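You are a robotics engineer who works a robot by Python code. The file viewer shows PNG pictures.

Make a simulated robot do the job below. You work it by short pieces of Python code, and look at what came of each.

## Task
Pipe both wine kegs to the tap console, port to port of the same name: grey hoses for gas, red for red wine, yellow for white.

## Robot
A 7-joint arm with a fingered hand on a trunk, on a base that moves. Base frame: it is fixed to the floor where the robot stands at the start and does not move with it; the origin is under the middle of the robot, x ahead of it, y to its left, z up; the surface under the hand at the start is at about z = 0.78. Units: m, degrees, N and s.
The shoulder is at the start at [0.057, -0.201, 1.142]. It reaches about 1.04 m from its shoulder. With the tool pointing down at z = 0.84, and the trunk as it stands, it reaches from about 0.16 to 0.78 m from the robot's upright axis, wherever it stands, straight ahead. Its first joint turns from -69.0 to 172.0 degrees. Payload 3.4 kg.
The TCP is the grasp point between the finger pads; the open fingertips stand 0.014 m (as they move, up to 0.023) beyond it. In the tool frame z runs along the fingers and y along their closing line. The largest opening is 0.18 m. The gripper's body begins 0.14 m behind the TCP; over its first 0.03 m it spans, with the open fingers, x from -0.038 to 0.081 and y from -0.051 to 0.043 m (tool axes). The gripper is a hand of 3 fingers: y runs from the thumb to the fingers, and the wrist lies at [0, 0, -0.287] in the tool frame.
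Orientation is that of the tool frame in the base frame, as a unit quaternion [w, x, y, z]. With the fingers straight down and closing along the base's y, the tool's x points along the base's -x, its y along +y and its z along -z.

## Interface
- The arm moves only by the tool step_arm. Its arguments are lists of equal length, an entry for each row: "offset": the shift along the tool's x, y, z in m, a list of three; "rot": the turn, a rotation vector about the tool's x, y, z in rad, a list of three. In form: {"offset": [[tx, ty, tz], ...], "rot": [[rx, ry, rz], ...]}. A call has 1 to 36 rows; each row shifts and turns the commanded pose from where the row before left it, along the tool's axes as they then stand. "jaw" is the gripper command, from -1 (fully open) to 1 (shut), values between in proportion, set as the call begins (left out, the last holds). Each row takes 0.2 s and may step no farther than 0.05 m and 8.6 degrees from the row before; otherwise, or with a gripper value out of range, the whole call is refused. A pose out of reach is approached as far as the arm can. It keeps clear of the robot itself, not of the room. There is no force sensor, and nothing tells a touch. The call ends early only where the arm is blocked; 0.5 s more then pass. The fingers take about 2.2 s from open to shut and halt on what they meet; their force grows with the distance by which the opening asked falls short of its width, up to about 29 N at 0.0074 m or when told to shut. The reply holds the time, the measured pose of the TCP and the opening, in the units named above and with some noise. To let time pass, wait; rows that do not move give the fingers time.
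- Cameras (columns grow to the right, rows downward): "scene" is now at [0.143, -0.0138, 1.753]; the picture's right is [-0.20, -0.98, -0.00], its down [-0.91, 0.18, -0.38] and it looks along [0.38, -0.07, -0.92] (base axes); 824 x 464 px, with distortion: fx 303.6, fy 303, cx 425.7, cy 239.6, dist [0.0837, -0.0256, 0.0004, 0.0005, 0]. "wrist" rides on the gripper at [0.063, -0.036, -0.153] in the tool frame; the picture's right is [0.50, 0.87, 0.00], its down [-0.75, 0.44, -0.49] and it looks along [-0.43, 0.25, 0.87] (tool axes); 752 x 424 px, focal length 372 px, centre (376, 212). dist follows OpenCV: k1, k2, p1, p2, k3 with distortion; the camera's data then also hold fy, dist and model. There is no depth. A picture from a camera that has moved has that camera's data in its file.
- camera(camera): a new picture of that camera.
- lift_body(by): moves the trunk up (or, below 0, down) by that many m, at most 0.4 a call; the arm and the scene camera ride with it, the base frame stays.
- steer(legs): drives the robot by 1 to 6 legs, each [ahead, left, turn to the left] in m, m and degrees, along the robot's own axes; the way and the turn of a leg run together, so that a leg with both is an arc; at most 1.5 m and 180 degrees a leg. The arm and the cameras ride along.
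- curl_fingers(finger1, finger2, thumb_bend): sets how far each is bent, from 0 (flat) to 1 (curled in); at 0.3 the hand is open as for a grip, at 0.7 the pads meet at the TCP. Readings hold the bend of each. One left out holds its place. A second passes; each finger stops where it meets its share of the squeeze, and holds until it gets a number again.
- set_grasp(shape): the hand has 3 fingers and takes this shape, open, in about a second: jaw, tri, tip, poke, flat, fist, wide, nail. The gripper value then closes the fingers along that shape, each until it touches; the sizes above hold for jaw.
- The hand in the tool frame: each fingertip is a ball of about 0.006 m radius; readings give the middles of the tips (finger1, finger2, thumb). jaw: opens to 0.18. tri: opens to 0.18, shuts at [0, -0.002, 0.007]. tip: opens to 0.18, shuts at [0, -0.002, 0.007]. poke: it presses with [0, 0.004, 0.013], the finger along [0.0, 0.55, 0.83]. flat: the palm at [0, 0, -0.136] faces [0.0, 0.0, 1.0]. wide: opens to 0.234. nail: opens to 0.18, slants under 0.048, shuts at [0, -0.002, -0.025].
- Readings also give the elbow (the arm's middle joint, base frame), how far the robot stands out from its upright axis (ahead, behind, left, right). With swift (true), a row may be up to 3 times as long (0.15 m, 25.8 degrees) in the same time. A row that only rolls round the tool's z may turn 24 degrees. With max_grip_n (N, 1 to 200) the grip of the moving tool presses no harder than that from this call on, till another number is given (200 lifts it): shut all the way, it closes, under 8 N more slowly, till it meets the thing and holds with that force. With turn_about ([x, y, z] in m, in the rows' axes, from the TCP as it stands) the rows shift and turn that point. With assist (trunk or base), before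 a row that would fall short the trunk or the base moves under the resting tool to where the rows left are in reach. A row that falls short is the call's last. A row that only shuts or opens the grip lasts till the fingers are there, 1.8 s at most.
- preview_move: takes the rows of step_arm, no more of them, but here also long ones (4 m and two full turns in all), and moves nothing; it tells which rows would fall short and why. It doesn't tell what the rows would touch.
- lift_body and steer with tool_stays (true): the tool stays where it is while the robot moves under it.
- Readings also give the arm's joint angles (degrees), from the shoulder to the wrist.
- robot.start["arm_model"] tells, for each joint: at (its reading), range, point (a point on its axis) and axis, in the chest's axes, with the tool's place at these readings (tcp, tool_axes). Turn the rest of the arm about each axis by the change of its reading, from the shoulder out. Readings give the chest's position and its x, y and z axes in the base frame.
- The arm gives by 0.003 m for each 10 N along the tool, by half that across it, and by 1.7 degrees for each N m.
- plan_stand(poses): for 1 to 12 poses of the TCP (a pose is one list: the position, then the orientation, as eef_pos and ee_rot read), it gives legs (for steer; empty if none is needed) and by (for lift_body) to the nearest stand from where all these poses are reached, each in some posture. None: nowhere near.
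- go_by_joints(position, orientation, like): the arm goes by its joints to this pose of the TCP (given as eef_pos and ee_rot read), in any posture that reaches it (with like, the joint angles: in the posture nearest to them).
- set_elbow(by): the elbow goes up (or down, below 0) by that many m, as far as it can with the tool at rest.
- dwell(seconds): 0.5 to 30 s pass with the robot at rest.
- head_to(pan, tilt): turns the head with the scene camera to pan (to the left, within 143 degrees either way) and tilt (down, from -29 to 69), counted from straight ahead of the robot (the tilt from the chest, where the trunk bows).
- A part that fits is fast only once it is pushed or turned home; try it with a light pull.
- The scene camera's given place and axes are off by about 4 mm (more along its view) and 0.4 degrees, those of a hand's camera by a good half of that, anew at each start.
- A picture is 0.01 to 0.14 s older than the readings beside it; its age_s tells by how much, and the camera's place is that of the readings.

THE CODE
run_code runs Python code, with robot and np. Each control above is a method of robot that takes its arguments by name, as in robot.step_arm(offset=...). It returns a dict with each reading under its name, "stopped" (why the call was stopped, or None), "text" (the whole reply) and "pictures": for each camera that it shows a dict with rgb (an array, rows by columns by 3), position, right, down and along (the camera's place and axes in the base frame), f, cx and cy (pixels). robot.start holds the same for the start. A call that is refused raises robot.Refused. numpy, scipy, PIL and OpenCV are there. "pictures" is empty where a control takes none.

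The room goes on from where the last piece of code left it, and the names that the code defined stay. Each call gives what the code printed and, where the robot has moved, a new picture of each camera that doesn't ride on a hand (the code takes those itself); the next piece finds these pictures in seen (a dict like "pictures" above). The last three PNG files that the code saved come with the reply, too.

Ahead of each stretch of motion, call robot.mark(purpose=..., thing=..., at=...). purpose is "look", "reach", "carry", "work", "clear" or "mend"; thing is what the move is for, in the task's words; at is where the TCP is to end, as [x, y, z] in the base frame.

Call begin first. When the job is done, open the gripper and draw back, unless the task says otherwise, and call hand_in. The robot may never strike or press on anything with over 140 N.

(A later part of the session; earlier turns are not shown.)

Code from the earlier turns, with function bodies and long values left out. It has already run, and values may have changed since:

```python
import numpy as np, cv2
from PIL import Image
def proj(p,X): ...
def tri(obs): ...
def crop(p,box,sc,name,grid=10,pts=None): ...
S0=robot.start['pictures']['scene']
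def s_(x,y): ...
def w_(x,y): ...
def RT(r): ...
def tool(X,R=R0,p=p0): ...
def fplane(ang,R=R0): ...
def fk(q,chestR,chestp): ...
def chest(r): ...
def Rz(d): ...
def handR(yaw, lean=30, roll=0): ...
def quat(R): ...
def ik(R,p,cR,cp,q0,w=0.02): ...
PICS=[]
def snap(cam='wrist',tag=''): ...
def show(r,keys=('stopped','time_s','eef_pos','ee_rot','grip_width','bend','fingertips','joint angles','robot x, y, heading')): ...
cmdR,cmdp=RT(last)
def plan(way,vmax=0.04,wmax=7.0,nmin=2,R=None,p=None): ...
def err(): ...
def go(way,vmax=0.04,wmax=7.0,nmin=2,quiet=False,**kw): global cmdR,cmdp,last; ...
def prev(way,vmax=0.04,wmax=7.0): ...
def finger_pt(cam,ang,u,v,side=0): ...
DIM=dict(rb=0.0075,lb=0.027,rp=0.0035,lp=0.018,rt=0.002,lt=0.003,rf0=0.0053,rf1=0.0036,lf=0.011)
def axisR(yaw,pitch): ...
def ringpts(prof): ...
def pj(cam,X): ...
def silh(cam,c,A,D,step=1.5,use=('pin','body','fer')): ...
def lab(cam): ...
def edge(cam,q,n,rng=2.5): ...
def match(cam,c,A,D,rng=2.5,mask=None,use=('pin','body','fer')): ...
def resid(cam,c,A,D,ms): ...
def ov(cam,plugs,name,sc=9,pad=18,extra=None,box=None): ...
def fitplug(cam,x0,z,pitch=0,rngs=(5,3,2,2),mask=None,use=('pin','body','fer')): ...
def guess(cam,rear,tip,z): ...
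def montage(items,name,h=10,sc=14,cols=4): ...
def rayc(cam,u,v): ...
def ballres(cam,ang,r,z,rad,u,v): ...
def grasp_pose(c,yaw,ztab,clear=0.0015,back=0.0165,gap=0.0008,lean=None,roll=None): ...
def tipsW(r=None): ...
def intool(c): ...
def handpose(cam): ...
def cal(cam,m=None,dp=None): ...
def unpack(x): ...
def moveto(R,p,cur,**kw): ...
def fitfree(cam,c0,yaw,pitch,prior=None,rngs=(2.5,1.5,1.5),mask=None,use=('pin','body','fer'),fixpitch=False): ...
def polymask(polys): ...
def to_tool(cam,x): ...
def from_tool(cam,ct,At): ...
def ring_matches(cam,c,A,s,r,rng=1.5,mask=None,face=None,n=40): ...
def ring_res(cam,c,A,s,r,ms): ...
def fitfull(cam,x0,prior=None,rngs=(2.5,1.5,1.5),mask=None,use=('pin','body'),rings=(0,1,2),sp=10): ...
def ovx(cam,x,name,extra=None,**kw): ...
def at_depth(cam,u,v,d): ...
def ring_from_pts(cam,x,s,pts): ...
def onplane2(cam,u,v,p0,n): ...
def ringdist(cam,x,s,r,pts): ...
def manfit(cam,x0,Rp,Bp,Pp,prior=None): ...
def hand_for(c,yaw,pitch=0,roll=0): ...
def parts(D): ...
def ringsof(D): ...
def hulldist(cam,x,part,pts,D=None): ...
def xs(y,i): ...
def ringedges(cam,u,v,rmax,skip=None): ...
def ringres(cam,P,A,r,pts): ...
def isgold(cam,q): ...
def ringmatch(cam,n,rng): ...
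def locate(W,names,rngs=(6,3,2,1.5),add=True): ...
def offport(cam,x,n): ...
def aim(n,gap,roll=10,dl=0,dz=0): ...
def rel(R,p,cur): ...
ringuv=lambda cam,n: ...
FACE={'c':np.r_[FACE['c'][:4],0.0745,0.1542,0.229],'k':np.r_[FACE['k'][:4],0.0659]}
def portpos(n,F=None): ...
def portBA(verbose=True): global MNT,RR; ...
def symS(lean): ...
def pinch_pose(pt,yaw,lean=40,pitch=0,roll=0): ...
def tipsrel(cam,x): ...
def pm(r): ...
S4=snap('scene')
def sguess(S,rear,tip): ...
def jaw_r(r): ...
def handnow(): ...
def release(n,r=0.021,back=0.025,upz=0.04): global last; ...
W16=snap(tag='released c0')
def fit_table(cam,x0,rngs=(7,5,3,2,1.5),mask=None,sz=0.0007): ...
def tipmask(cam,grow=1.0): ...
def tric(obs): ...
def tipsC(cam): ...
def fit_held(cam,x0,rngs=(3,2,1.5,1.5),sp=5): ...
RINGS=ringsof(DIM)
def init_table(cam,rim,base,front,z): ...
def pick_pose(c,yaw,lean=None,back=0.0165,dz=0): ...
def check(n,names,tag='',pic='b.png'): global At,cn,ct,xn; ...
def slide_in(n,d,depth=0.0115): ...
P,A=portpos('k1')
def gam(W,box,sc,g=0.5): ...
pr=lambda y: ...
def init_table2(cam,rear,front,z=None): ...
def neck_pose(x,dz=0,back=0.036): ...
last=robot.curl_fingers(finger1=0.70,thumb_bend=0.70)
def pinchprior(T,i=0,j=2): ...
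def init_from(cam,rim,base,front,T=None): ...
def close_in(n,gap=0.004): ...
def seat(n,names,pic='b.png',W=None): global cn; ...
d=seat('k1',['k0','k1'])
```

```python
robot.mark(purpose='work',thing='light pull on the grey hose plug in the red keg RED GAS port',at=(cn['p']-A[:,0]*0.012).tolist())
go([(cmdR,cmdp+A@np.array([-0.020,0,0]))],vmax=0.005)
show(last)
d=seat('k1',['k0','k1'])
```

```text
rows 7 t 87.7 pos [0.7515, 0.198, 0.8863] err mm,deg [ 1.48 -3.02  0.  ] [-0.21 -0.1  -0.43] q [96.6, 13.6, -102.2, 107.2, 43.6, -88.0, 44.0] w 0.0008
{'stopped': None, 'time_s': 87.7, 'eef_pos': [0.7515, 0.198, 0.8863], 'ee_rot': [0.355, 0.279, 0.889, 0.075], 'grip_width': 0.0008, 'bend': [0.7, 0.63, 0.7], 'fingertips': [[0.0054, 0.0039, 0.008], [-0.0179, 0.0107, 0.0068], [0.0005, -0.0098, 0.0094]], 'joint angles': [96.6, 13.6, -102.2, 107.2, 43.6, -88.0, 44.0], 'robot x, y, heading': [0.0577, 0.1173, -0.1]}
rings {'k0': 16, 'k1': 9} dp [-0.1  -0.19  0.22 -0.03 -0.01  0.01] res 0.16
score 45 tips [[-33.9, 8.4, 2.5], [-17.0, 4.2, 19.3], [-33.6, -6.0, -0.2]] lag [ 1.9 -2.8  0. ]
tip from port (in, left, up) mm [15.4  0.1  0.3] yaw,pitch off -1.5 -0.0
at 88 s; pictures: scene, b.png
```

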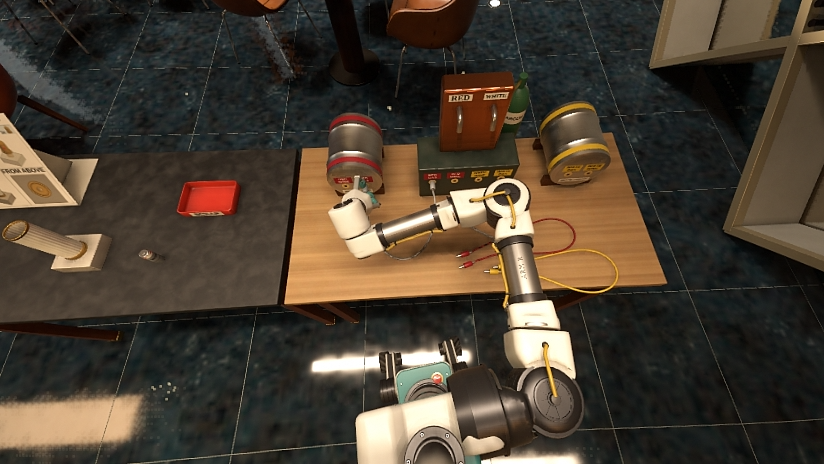

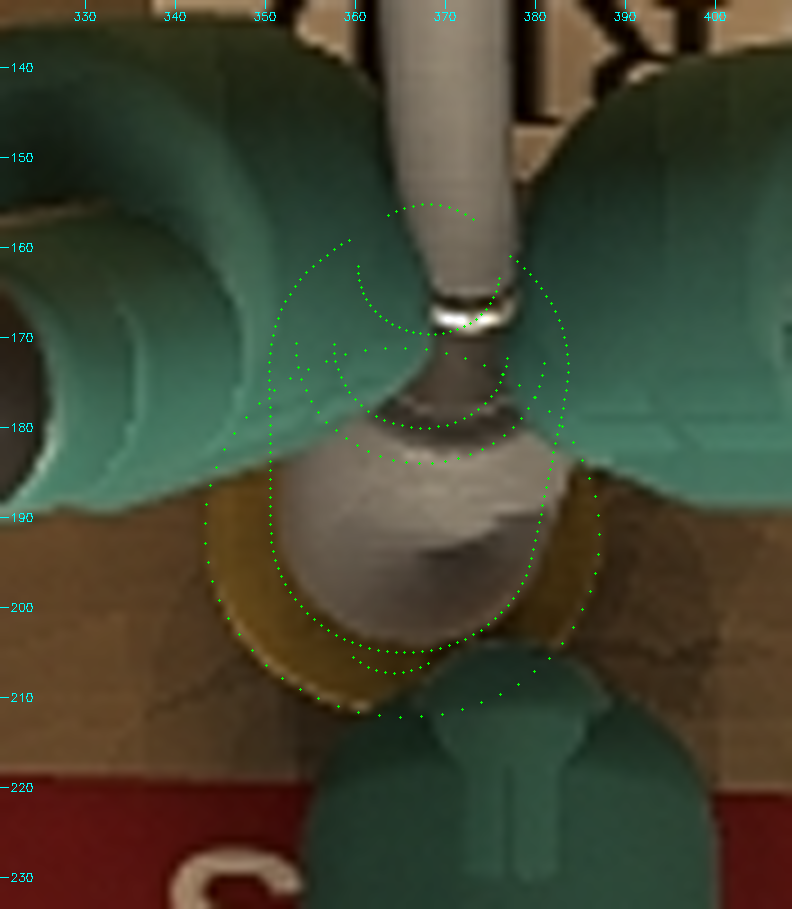

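```python
robot.mark(purpose='work',thing='grey hose plug home in the red keg RED GAS port',at=(cn['p']+A[:,0]*0.006).tolist())
go([(cmdR,cmdp+A@np.array([0.004,-0.0028,-0.0005])),(cmdR,cmdp+A@np.array([0.014,-0.0028,-0.0005]))],vmax=0.004)
show(last)
d=seat('k1',['k0','k1'])
```

```text
rows 6 t 89.5 pos [0.7548, 0.1957, 0.8869] err mm,deg [-8.66 -0.49  1.1 ] [-0.13  0.37  0.05] q [96.4, 13.8, -101.8, 106.0, 44.3, -86.8, 42.5] w 0.0019
{'stopped': None, 'time_s': 89.5, 'eef_pos': [0.7548, 0.1957, 0.8869], 'ee_rot': [0.351, 0.276, 0.892, 0.076], 'grip_width': 0.0019, 'bend': [0.7, 0.63, 0.7], 'fingertips': [[0.0051, 0.0041, 0.0086], [-0.0179, 0.0107, 0.0068], [0.0004, -0.011, 0.0097]], 'joint angles': [96.4, 13.8, -101.8, 106.0, 44.3, -86.8, 42.5], 'robot x, y, heading': [0.0575, 0.1173, -0.1]}
no ring seen
score 51 tips [[-29.8, 8.5, 2.5], [-13.2, 4.3, 19.3], [-30.3, -7.1, -0.5]] lag [-8.5 -1.8  1.1]
tip from port (in, left, up) mm [15.6 -0.4  0.1] yaw,pitch off -1.4 0.4
at 90 s; pictures: scene, b.png
```

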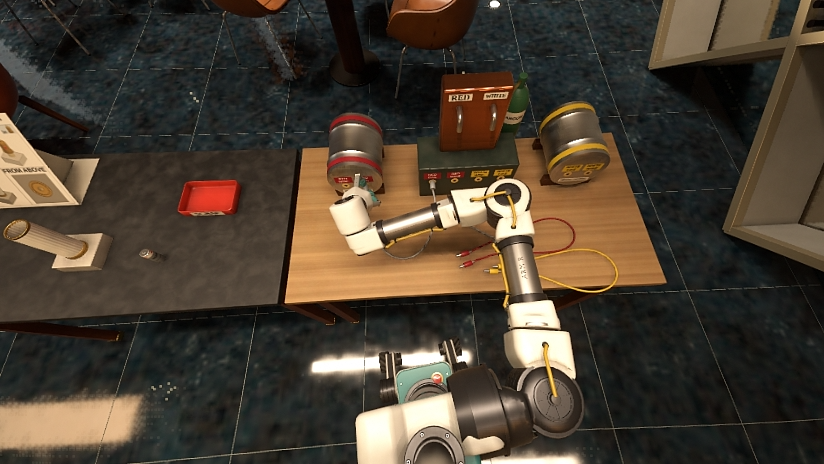

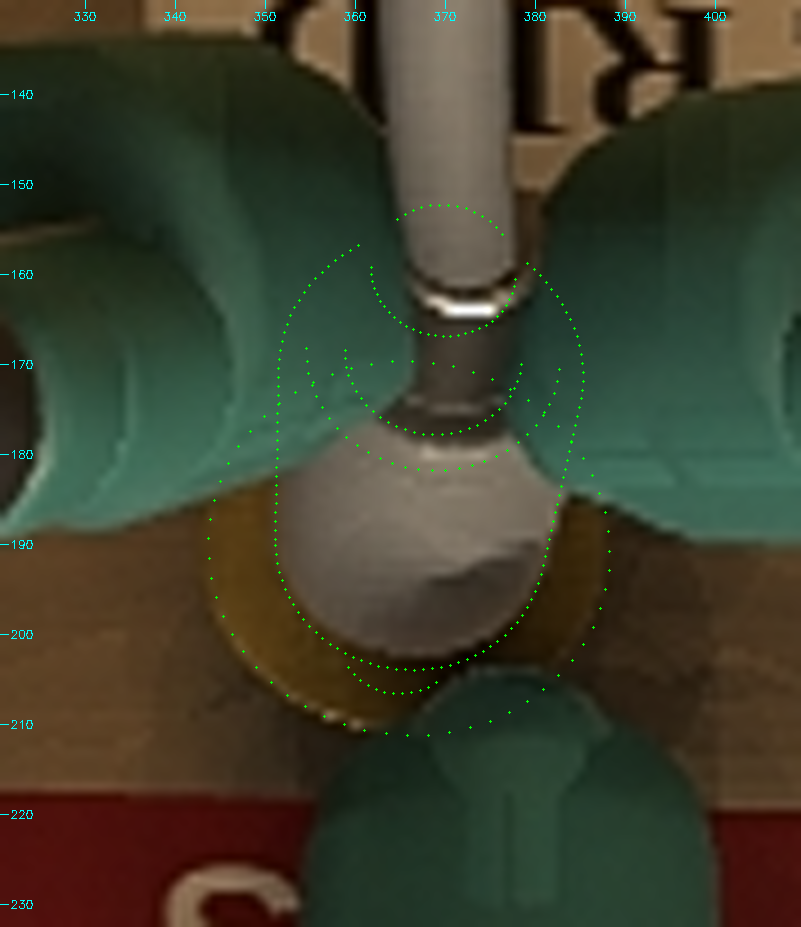

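```python
robot.mark(purpose='work',thing='light pull on the grey hose plug in the red keg RED GAS port',at=(cn['p']-A[:,0]*0.005).tolist())
pa=cn['p']
go([(cmdR,cmdp+A@np.array([-0.0175,0,0.0005]))],vmax=0.005)
show(last)
d=seat('k1',['k0','k1']); print((cn['p']-pa)@A*1000)
```

```text
rows 6 t 91.3 pos [0.7484, 0.1964, 0.8874] err mm,deg [ 2.25 -2.37  1.1 ] [-0.18 -0.25 -0.29] q [96.2, 13.9, -101.8, 108.1, 43.2, -88.7, 44.1] w 0.0
{'stopped': None, 'time_s': 91.3, 'eef_pos': [0.7484, 0.1964, 0.8874], 'ee_rot': [0.356, 0.278, 0.889, 0.076], 'grip_width': 0.0, 'bend': [0.7, 0.63, 0.7], 'fingertips': [[0.0081, 0.0019, 0.0072], [-0.0179, 0.0107, 0.0068], [0.0007, -0.0096, 0.0101]], 'joint angles': [96.2, 13.9, -101.8, 108.1, 43.2, -88.7, 44.1], 'robot x, y, heading': [0.0578, 0.1174, -0.1]}
rings {'k0': 20, 'k1': 8} dp [-0.17  0.38  0.42 -0.08 -0.01  0.06] res 0.2
score 51 tips [[-40.6, 6.5, 2.6], [-20.5, 3.0, 21.0], [-37.0, -6.9, 1.0]] lag [ 2.6 -2.   1.1]
tip from port (in, left, up) mm [15.6 -0.1  0.3] yaw,pitch off -1.5 0.6
[-7.3523 -0.6289  1.3681]
at 91 s; pictures: scene, b.png
```

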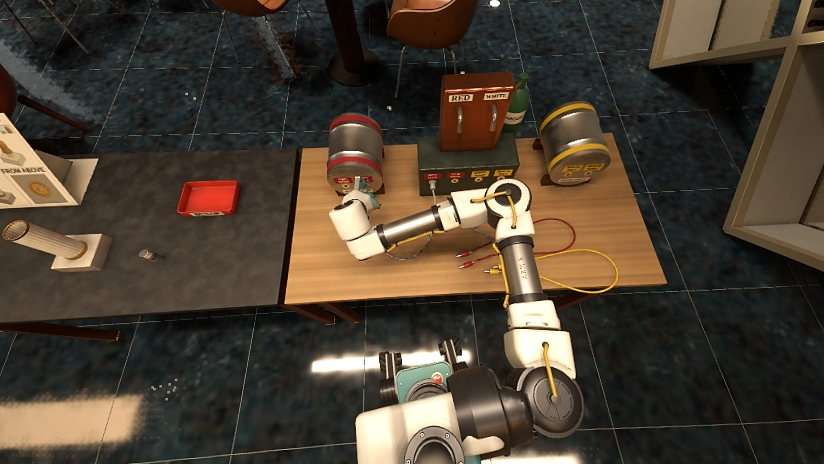

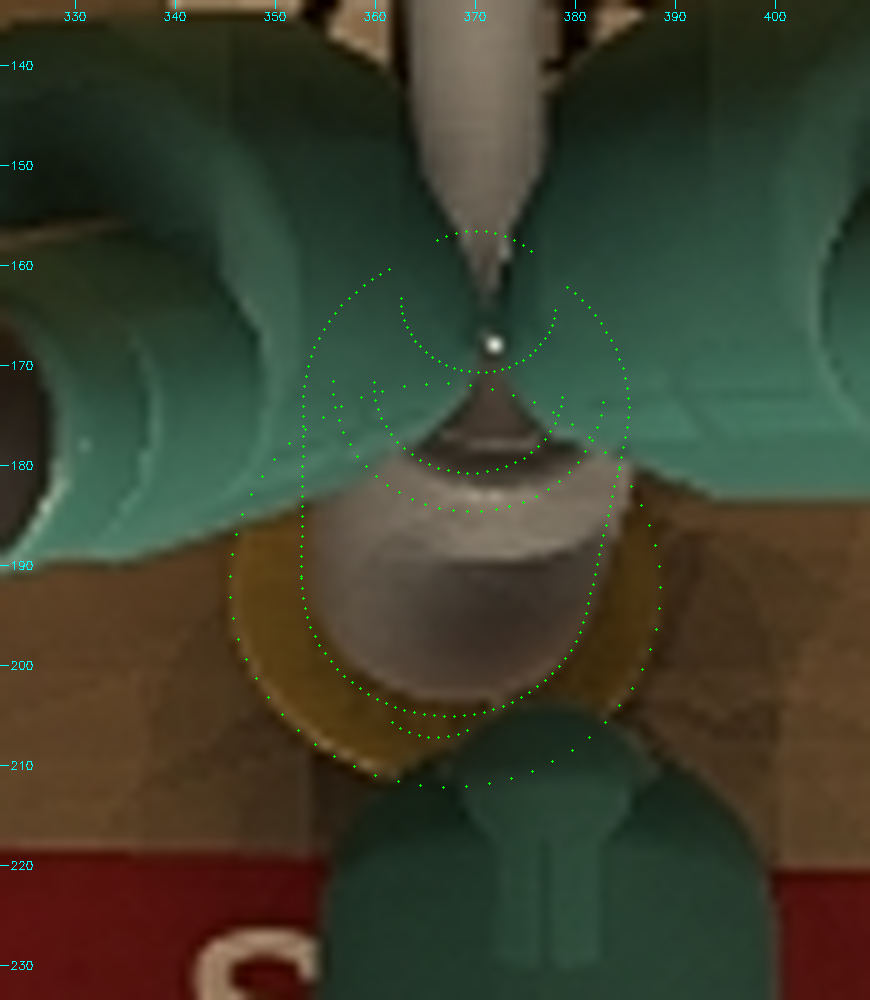

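```python
release('k1',r=0.0205)
d=seat('k1',['k0','k1'])
def seatfit(W,n):
    c=cal(W); P,A=portpos(n); yw=FACE[n[0]][3]; out=[]
    for dep in (15,16.5,18):
        pr=lambda y:[((y[:3]+axisR(y[3],y[4])[:,0]*0.018-P)@A[:,0]*1000-dep)/0.05]
        xg=fitfull(c,np.r_[P+A[:,0]*(dep/1000-0.018),yw,0],prior=pr,rngs=(2.5,1.5,1.5),mask=tipmask(c)); x=xg[0]
        print(dep,xg[2],round(xg[3],2),'front',((x[:3]-P)@A*1000).round(2),'yaw,pitch',round(x[3]-yw,1),round(x[4],1))
WK=PICS[-1]; seatfit(WK,'k1'); seatfit(W16,'c0')
Image.fromarray(np.hstack([gam(W,(int(u)-28,int(v)-45,int(u)+28,int(v)+25),11,0.7) for W,(u,v) in ((W16,pj(cal(W16),portpos('c0')[0])[0]),(WK,pj(cal(WK),P)[0]))])).save('a.png')
```

```text
None 92.6 (array([-0.5176, -0.1427, -1.7974]), array([-0.1709, -0.0119, -0.1405])) [[0.0182, 0.0113, 0.0068], [-0.0178, 0.0108, 0.0077], [-0.0004, -0.0209, 0.0066]]
rings {'k1': 22} dp [ 0.29  0.61  0.54  0.02 -0.05  0.05] res 0.24
score 119 tips [[-74.0, 21.3, 38.8], [-48.7, 5.0, 58.7], [-71.0, -15.8, 39.1]] lag [-0.5 -0.2 -1.8]
tip from port (in, left, up) mm [17.8 -0.1 -0.1] yaw,pitch off -1.1 1.0
15 111 0.47 front [-2.99  0.06  0.79] yaw,pitch -1.3 0.3
16.5 114 0.45 front [-1.49  0.14  0.05] yaw,pitch -1.3 0.4
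18 110 0.5 front [ 0.01  0.19 -0.68] yaw,pitch -1.3 0.3
15 129 0.38 front [-3.   -0.1   1.24] yaw,pitch -0.5 -0.8
16.5 128 0.41 front [-1.5  -0.07  0.52] yaw,pitch -0.5 -0.6
18 131 0.49 front [-0.   -0.1  -0.28] yaw,pitch -0.7 -0.7
at 93 s; pictures: scene, b.png, a.png
```

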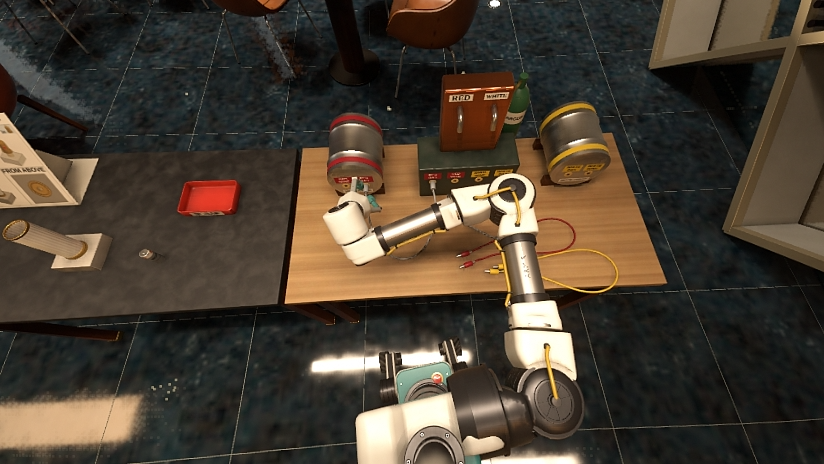

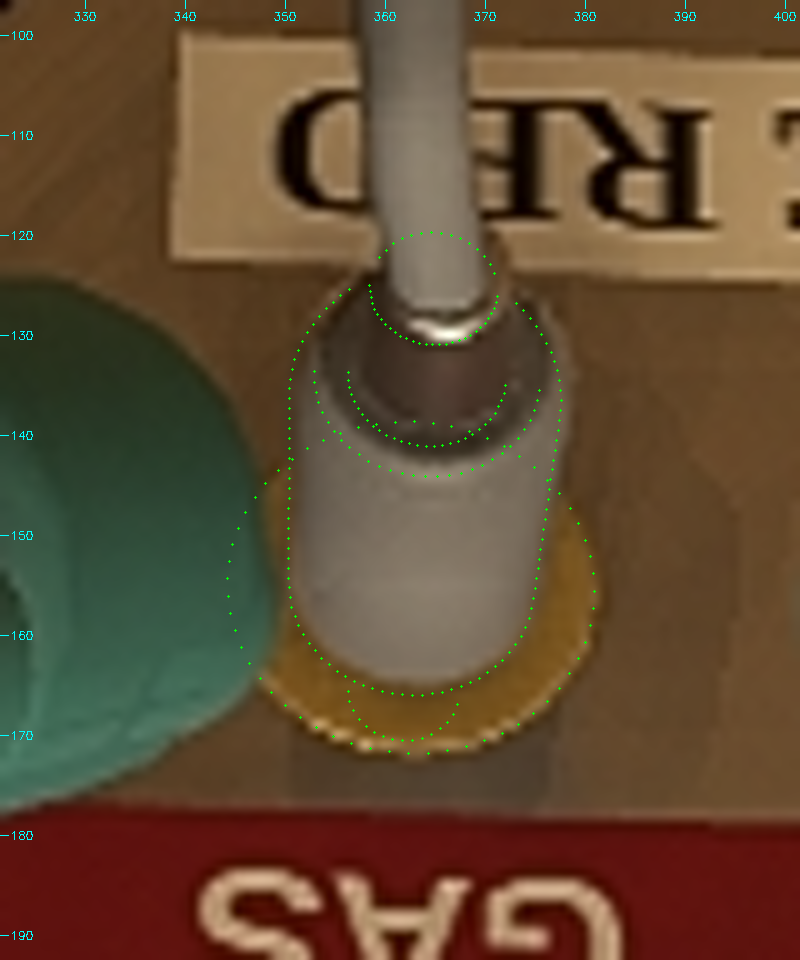

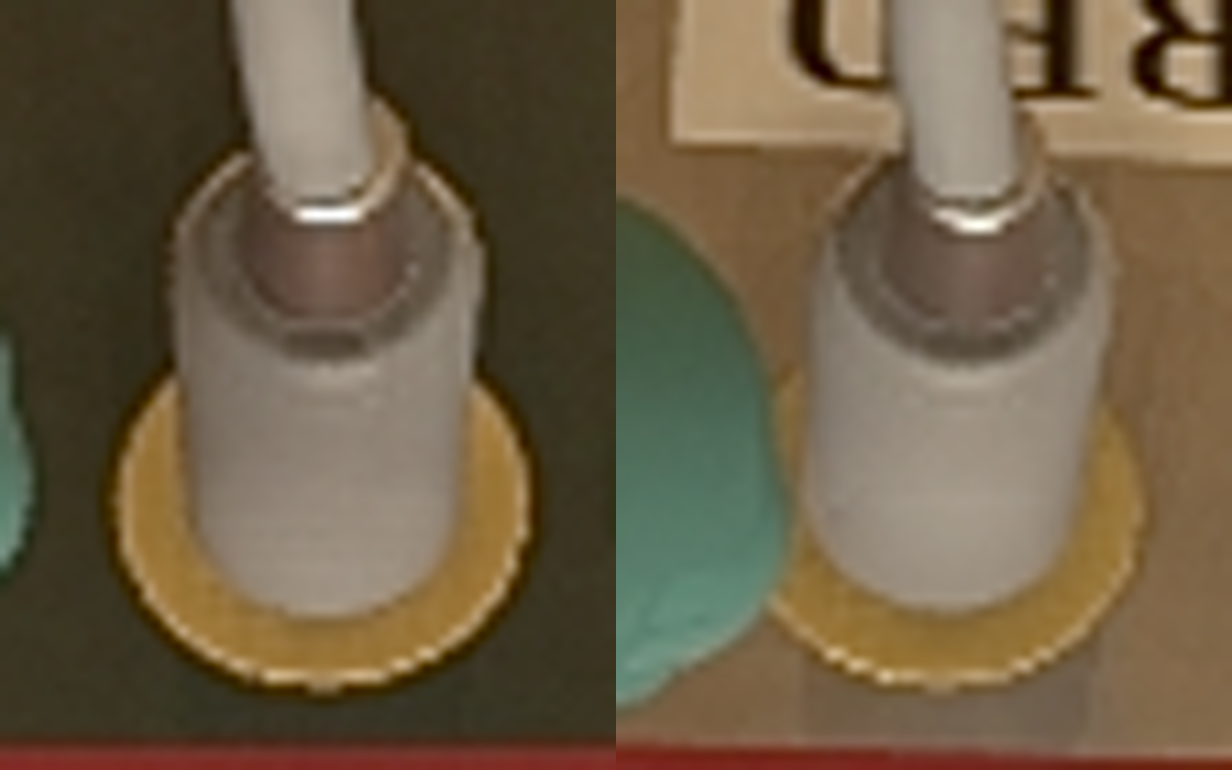

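```python
S5=snap('scene')
crop(S5,(425,190,635,305),7,'a.png',grid=10)
crop(S0,(395,185,500,275),12,'b.png',grid=10)
crop(S4,(425,190,635,305),7,'c.png',grid=10)
```

```text
at 93 s; pictures: a.png, b.png, c.png
```

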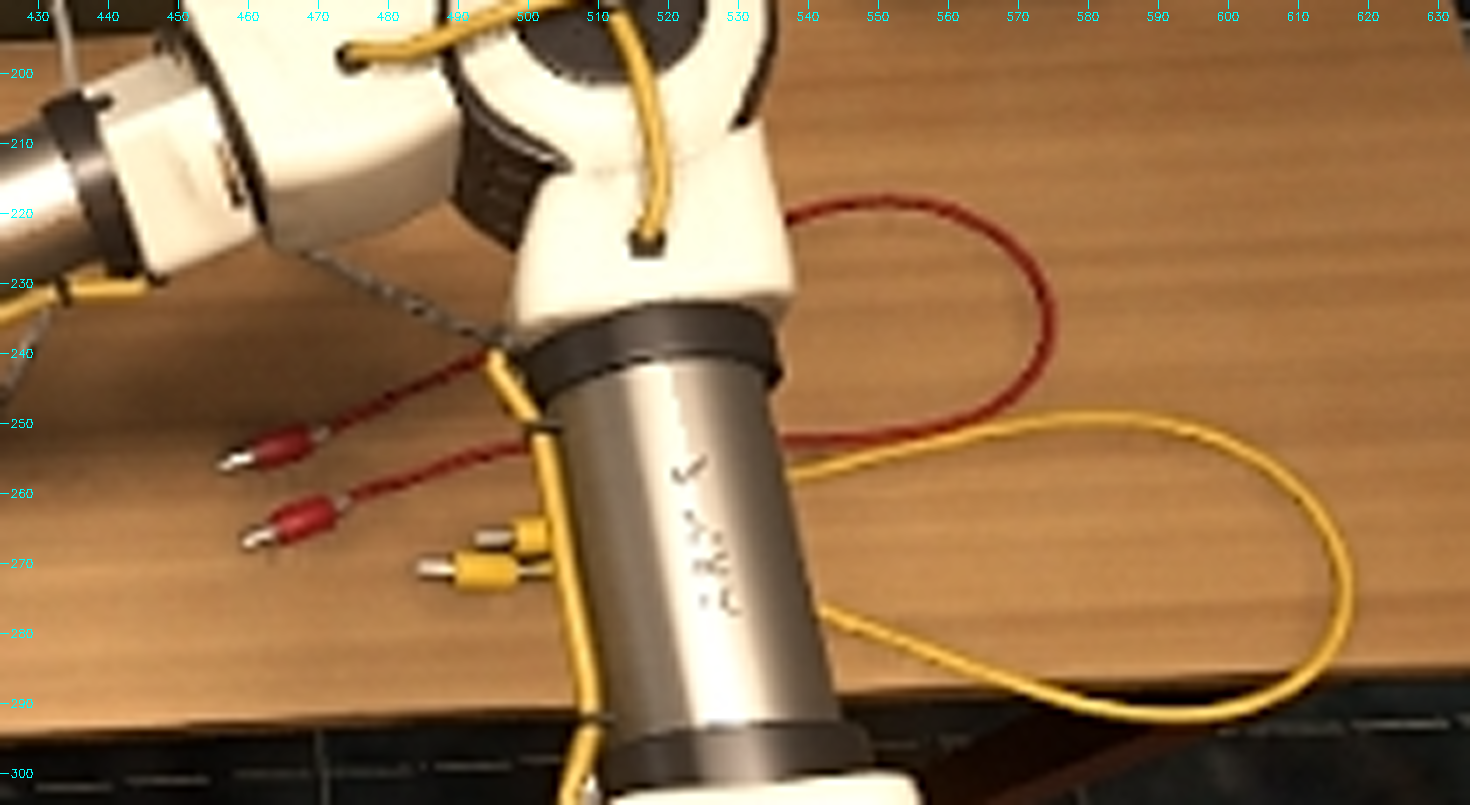

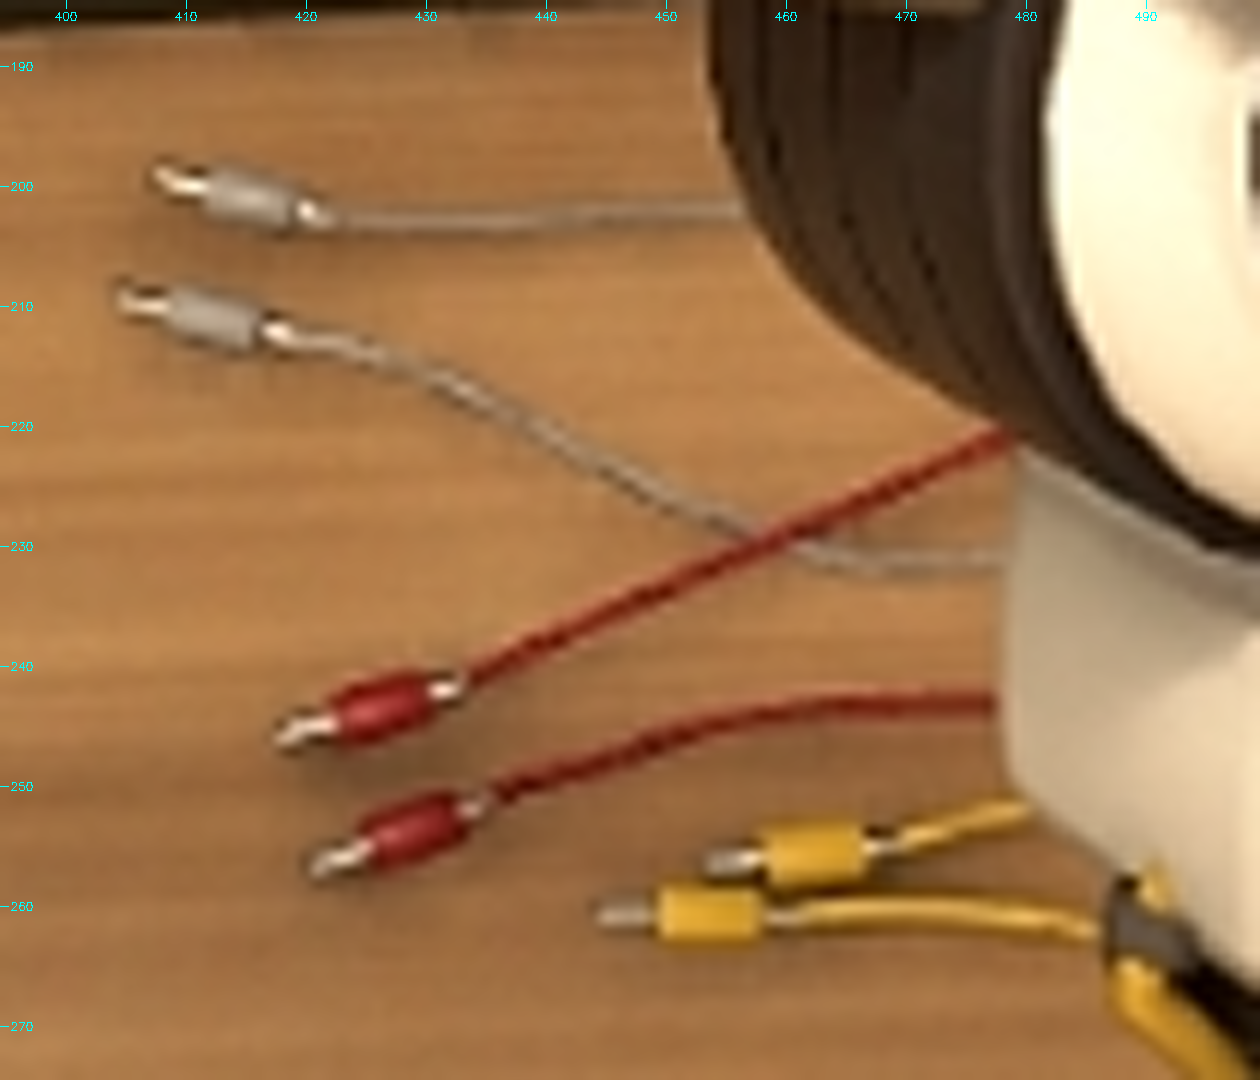

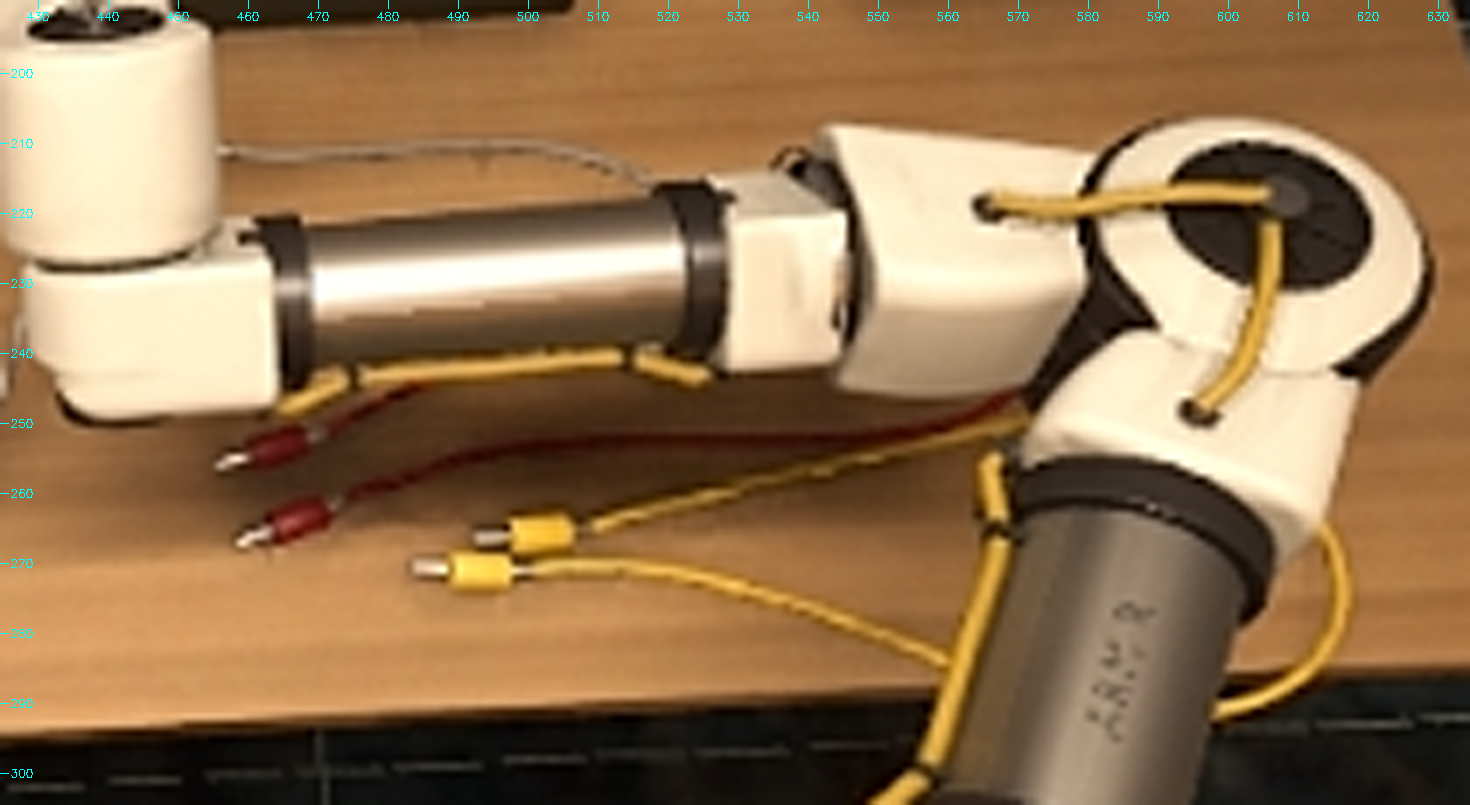

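```python
xr=sguess(S5,(472,262),(459.3,267.2)); print(xr)
ZBALL=0.789; RN=0.0155
def hoverpose(x,h=0.028):
    R,p=neck_pose(x,back=0.037); return R,p+[0,0,h]
Rh,ph=hoverpose(xr)
way=[(pinch_pose([0,0,0],30,40)[0],np.array([0.60,0.09,0.95])),(pinch_pose([0,0,0],xr[3]-15,40)[0],ph+[0.02,0.02,0.06]),(Rh,ph)]
print(prev(way))
q,e=ik(Rh,ph,*chest(last),np.radians(last['joint angles'])); print(np.degrees(q),e)
```

```text
[  0.4735  -0.0836   0.789  101.4278   0.    ]
('would fall short: row 7, 8, 9, 10, 11, 12, 13, 14, 15 (row 7: joint 4, 6 at its end (1 is at the shoulder); short by 0.02 m and 4.0 degrees; another posture of the arm reaches the last pose; with assist the robot looks for a place from which the rows are in reach)\nfingertips at the last pose, as now bent (base frame): [[0.462, -0.124, 0.815], [0.476, -0.098, 0.835], [0.498, -0.118, 0.815]]', 18)
[  34.2944   77.6585  -29.9902  123.1532  115.5726  -76.2172 -125.9922] 5.6832924756599835e-05
at 93 s; pictures: scene
```

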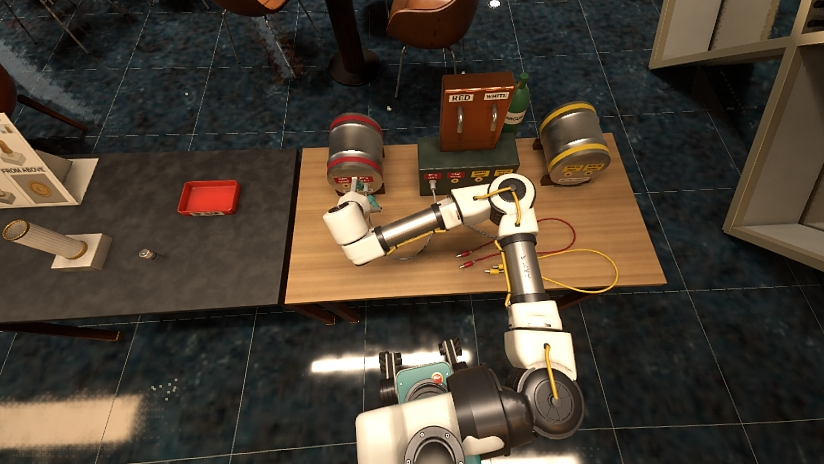

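```python
way=[(pinch_pose([0,0,0],52,40)[0],np.array([0.635,0.07,0.945])),(pinch_pose([0,0,0],xr[3]-8,40)[0],ph+[0.035,0.025,0.06]),(Rh,ph)]
print(prev(way))
```

```text
('every row is in reach\nfingertips at the last pose, as now bent (base frame): [[0.462, -0.124, 0.816], [0.476, -0.098, 0.835], [0.498, -0.117, 0.815]]', 18)
at 93 s; pictures: scene
```

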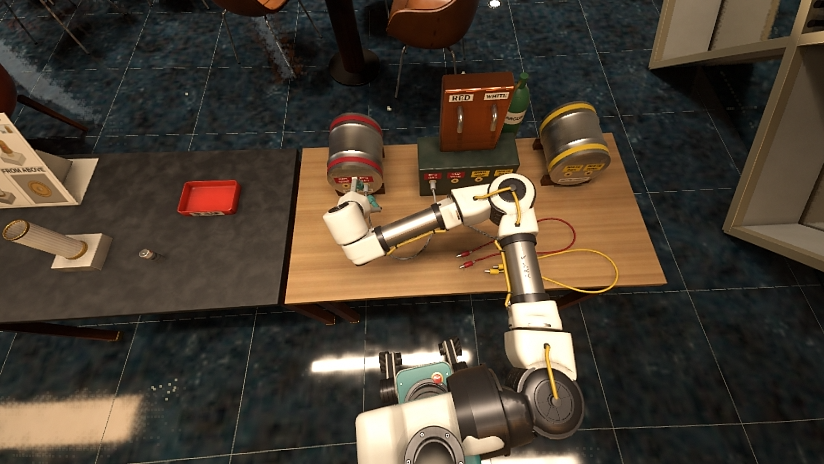

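```python
def hover_look(x,tag):
    global last,ch
    last=robot.curl_fingers(finger1=0.662,thumb_bend=0.662)
    W=snap(tag='hover '+tag); ch=cal(W)
    best=None; mk=tipmask(ch); Fx=Rz(x[3])
    for da in(-0.005,0,0.005):
        for dl in(-0.004,0,0.004):
            try: xf=fit_table(ch,np.r_[x[:3]+Fx@[da,dl,0],x[3:]],rngs=(6,4,3,2,1.5),mask=mk,sz=0.0007)
            except Exception: continue
            sc=xf[2]*(1-xf[3])
            if best is None or sc>best[0]: best=(sc,xf)
    xf=best[1]; print(xf[0],xf[2],round(xf[3],2),tipsrel(ch,xf[0]).tolist(),last['fingertips'])
    ovx(ch,xf[0],'a.png',pad=40,sc=8); return xf[0]
robot.mark(purpose='reach',thing='red hose, first plug',at=neck_pose(xr)[1].tolist())
go(way); print(last['elbow'])
xr=hover_look(xr,'rb')
crop(PICS[-1],(0,0,752,424),2,'b.png',grid=50)
```

```text
rows 18 t 96.7 pos [0.4796, -0.1189, 0.8271] err mm,deg [-0.99 -0.44 -0.24] [-0.12 -0.    0.05] q [95.2, 82.5, -96.3, 123.7, 122.4, -66.1, -130.4] w 0.0293
[0.1968, -0.4599, 1.136]
[  0.4741  -0.0803   0.7886 100.7268  -0.6855] 129 0.46 [[-39.5, 14.8, 27.6], [-18.3, 1.8, 45.9], [-39.8, -11.2, 27.8]] [[0.013, 0.0084, 0.0079], [-0.0178, 0.0108, 0.0077], [0.0003, -0.0143, 0.0073]]
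at 98 s; pictures: scene, a.png, b.png
```

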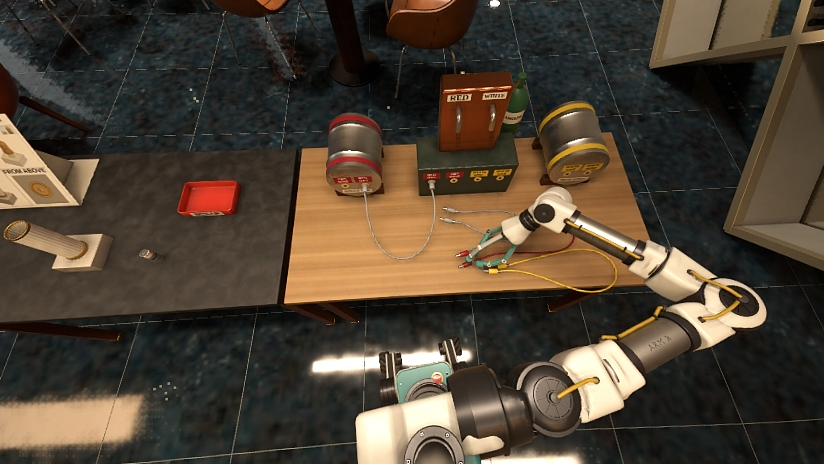

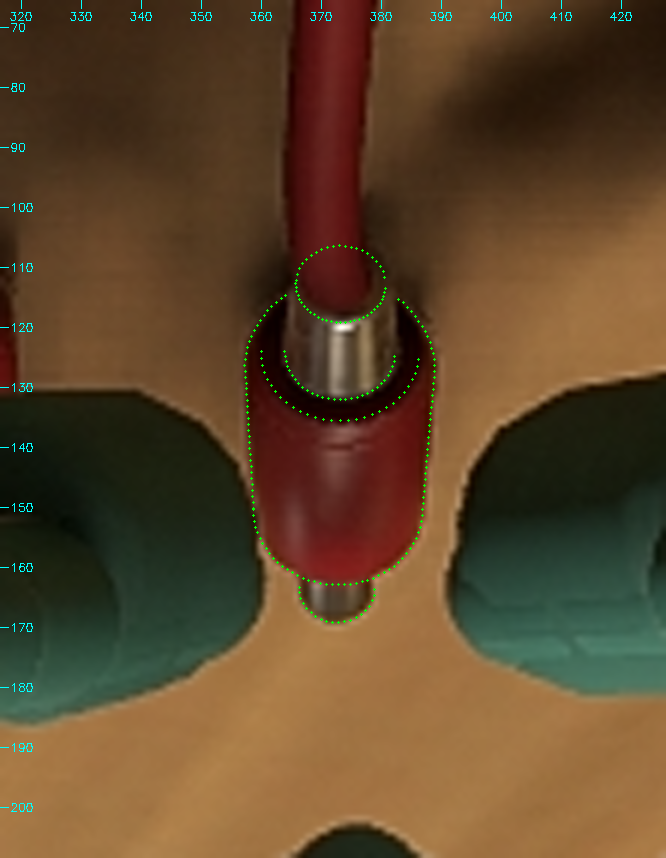

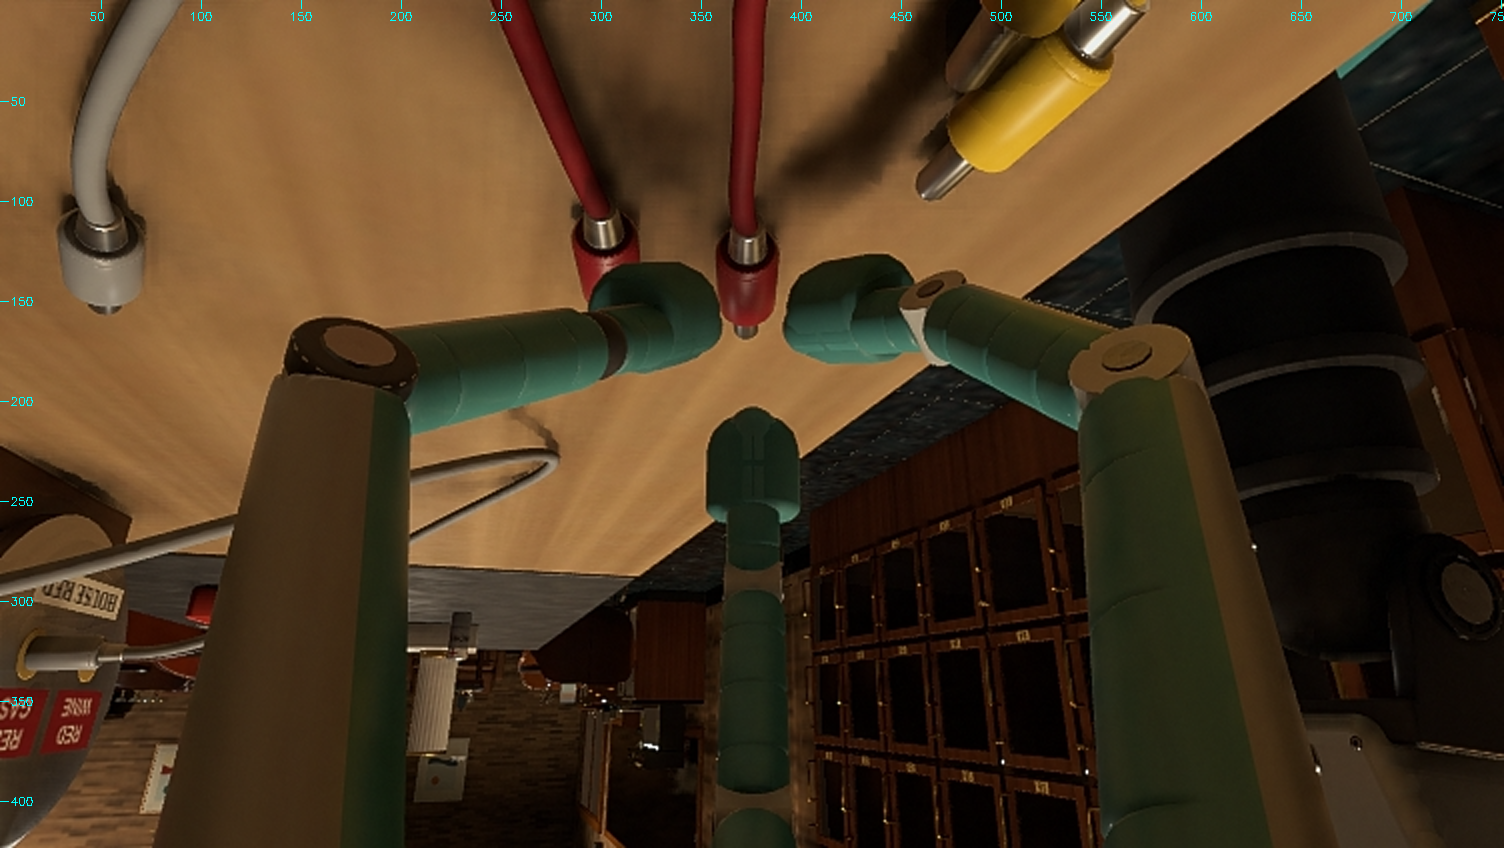

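```python
Image.fromarray(gam(PICS[-1],(0,300,80,355),14,0.6)).save('b.png')
def descend(x,tag):
    global cl
    Rg,pg=neck_pose(x,back=0.0372); cur=(ch['R'],ch['p'])
    go([rel(Rg,pg+[0,0,0.012],cur),rel(Rg,pg,cur)],vmax=0.007)
    W=snap(tag='low '+tag); cl=cal(W)
    xf=fit_table(cl,x,rngs=(5,4,3,2,1.5),mask=tipmask(cl),sz=0.0007); print(xf[0],xf[2],round(xf[3],2),tipsrel(cl,xf[0]).tolist(),tipsC(cl)[:,2],last['fingertips'])
    ovx(cl,xf[0],'a.png',pad=30,sc=9); return xf[0]
xr=descend(xr,'rb')
```

```text
rows 7 t 99.4 pos [0.4808, -0.1144, 0.8007] err mm,deg [-0.3   1.02  1.26] [0.18 0.17 0.23] q [92.2, 81.5, -97.5, 122.9, 120.7, -62.8, -131.6] w 0.0115
[  0.4744  -0.0801   0.7904 100.4643  -0.3863] 109 0.42 [[-35.4, 13.8, 0.3], [-14.2, 0.6, 18.5], [-35.8, -12.2, 0.5]] [0.7909 0.809  0.7911] [[0.013, 0.0084, 0.0079], [-0.0178, 0.0108, 0.0077], [0.0003, -0.0143, 0.0073]]
at 99 s; pictures: scene, b.png, a.png
```

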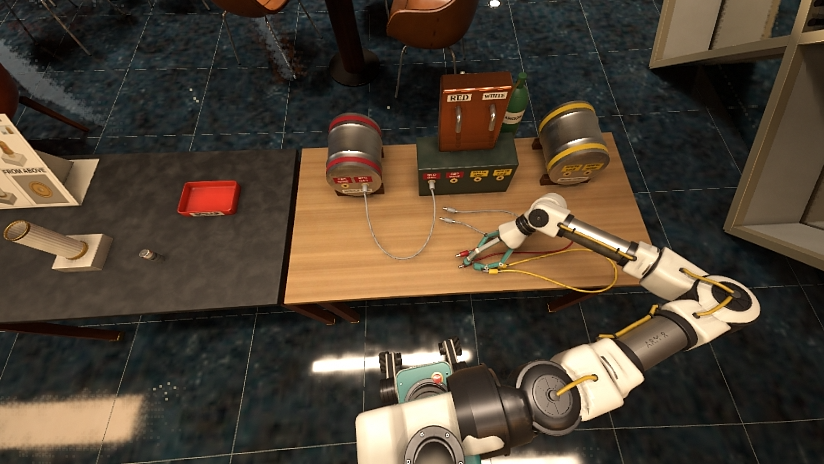

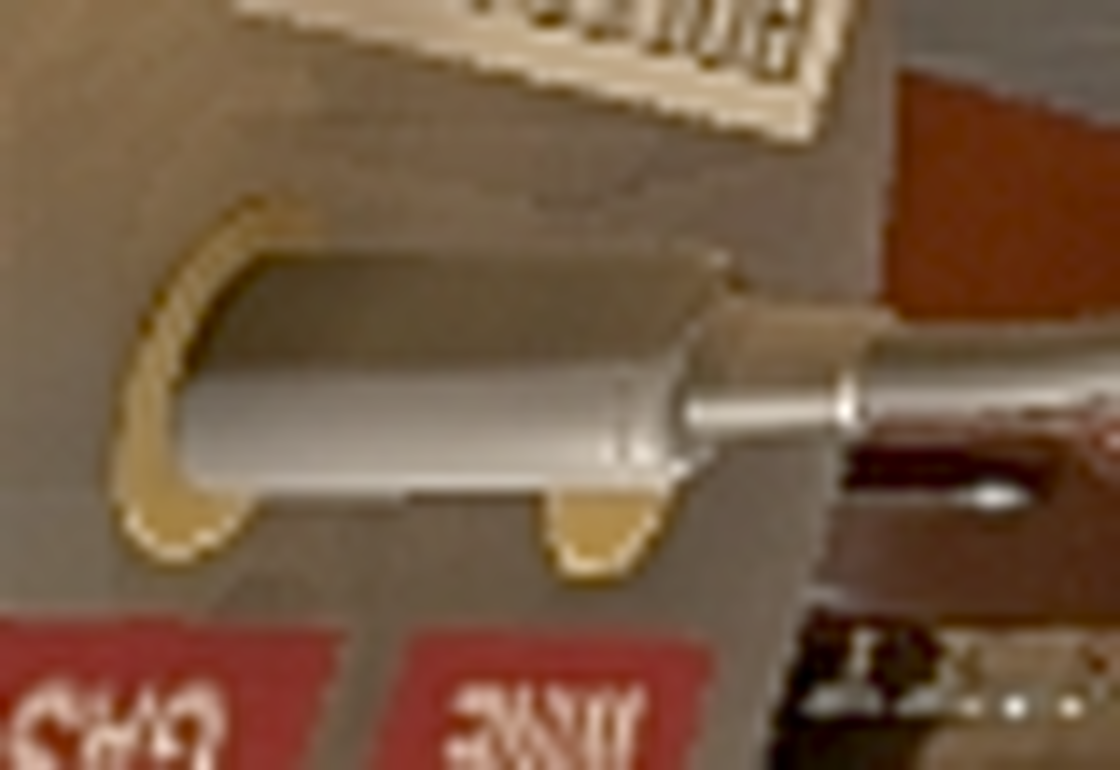

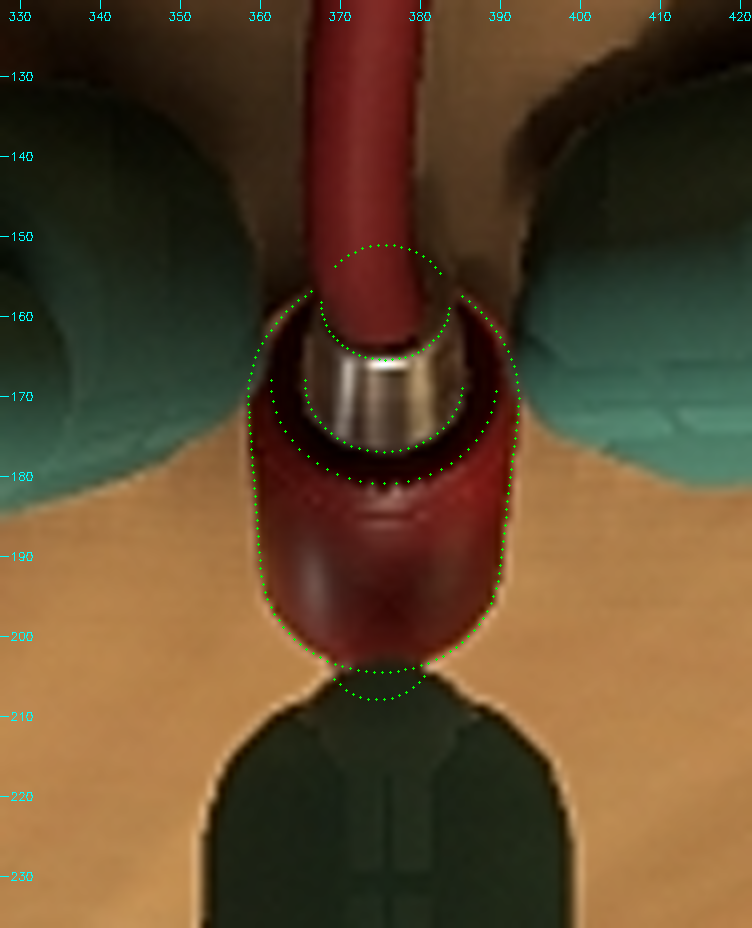

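```python
S=snap('scene','r1'); W=snap(tag='r1')
Image.fromarray(cv2.resize(S['rgb'],None,fx=2,fy=2,interpolation=cv2.INTER_CUBIC)).save('a.png')
Image.fromarray(cv2.resize(W['rgb'],None,fx=2,fy=2,interpolation=cv2.INTER_CUBIC)).save('b.png')
print(xr)
```

```text
[  0.4744  -0.0801   0.7904 100.4643  -0.3863]
at 99 s; pictures: a.png, b.png
```

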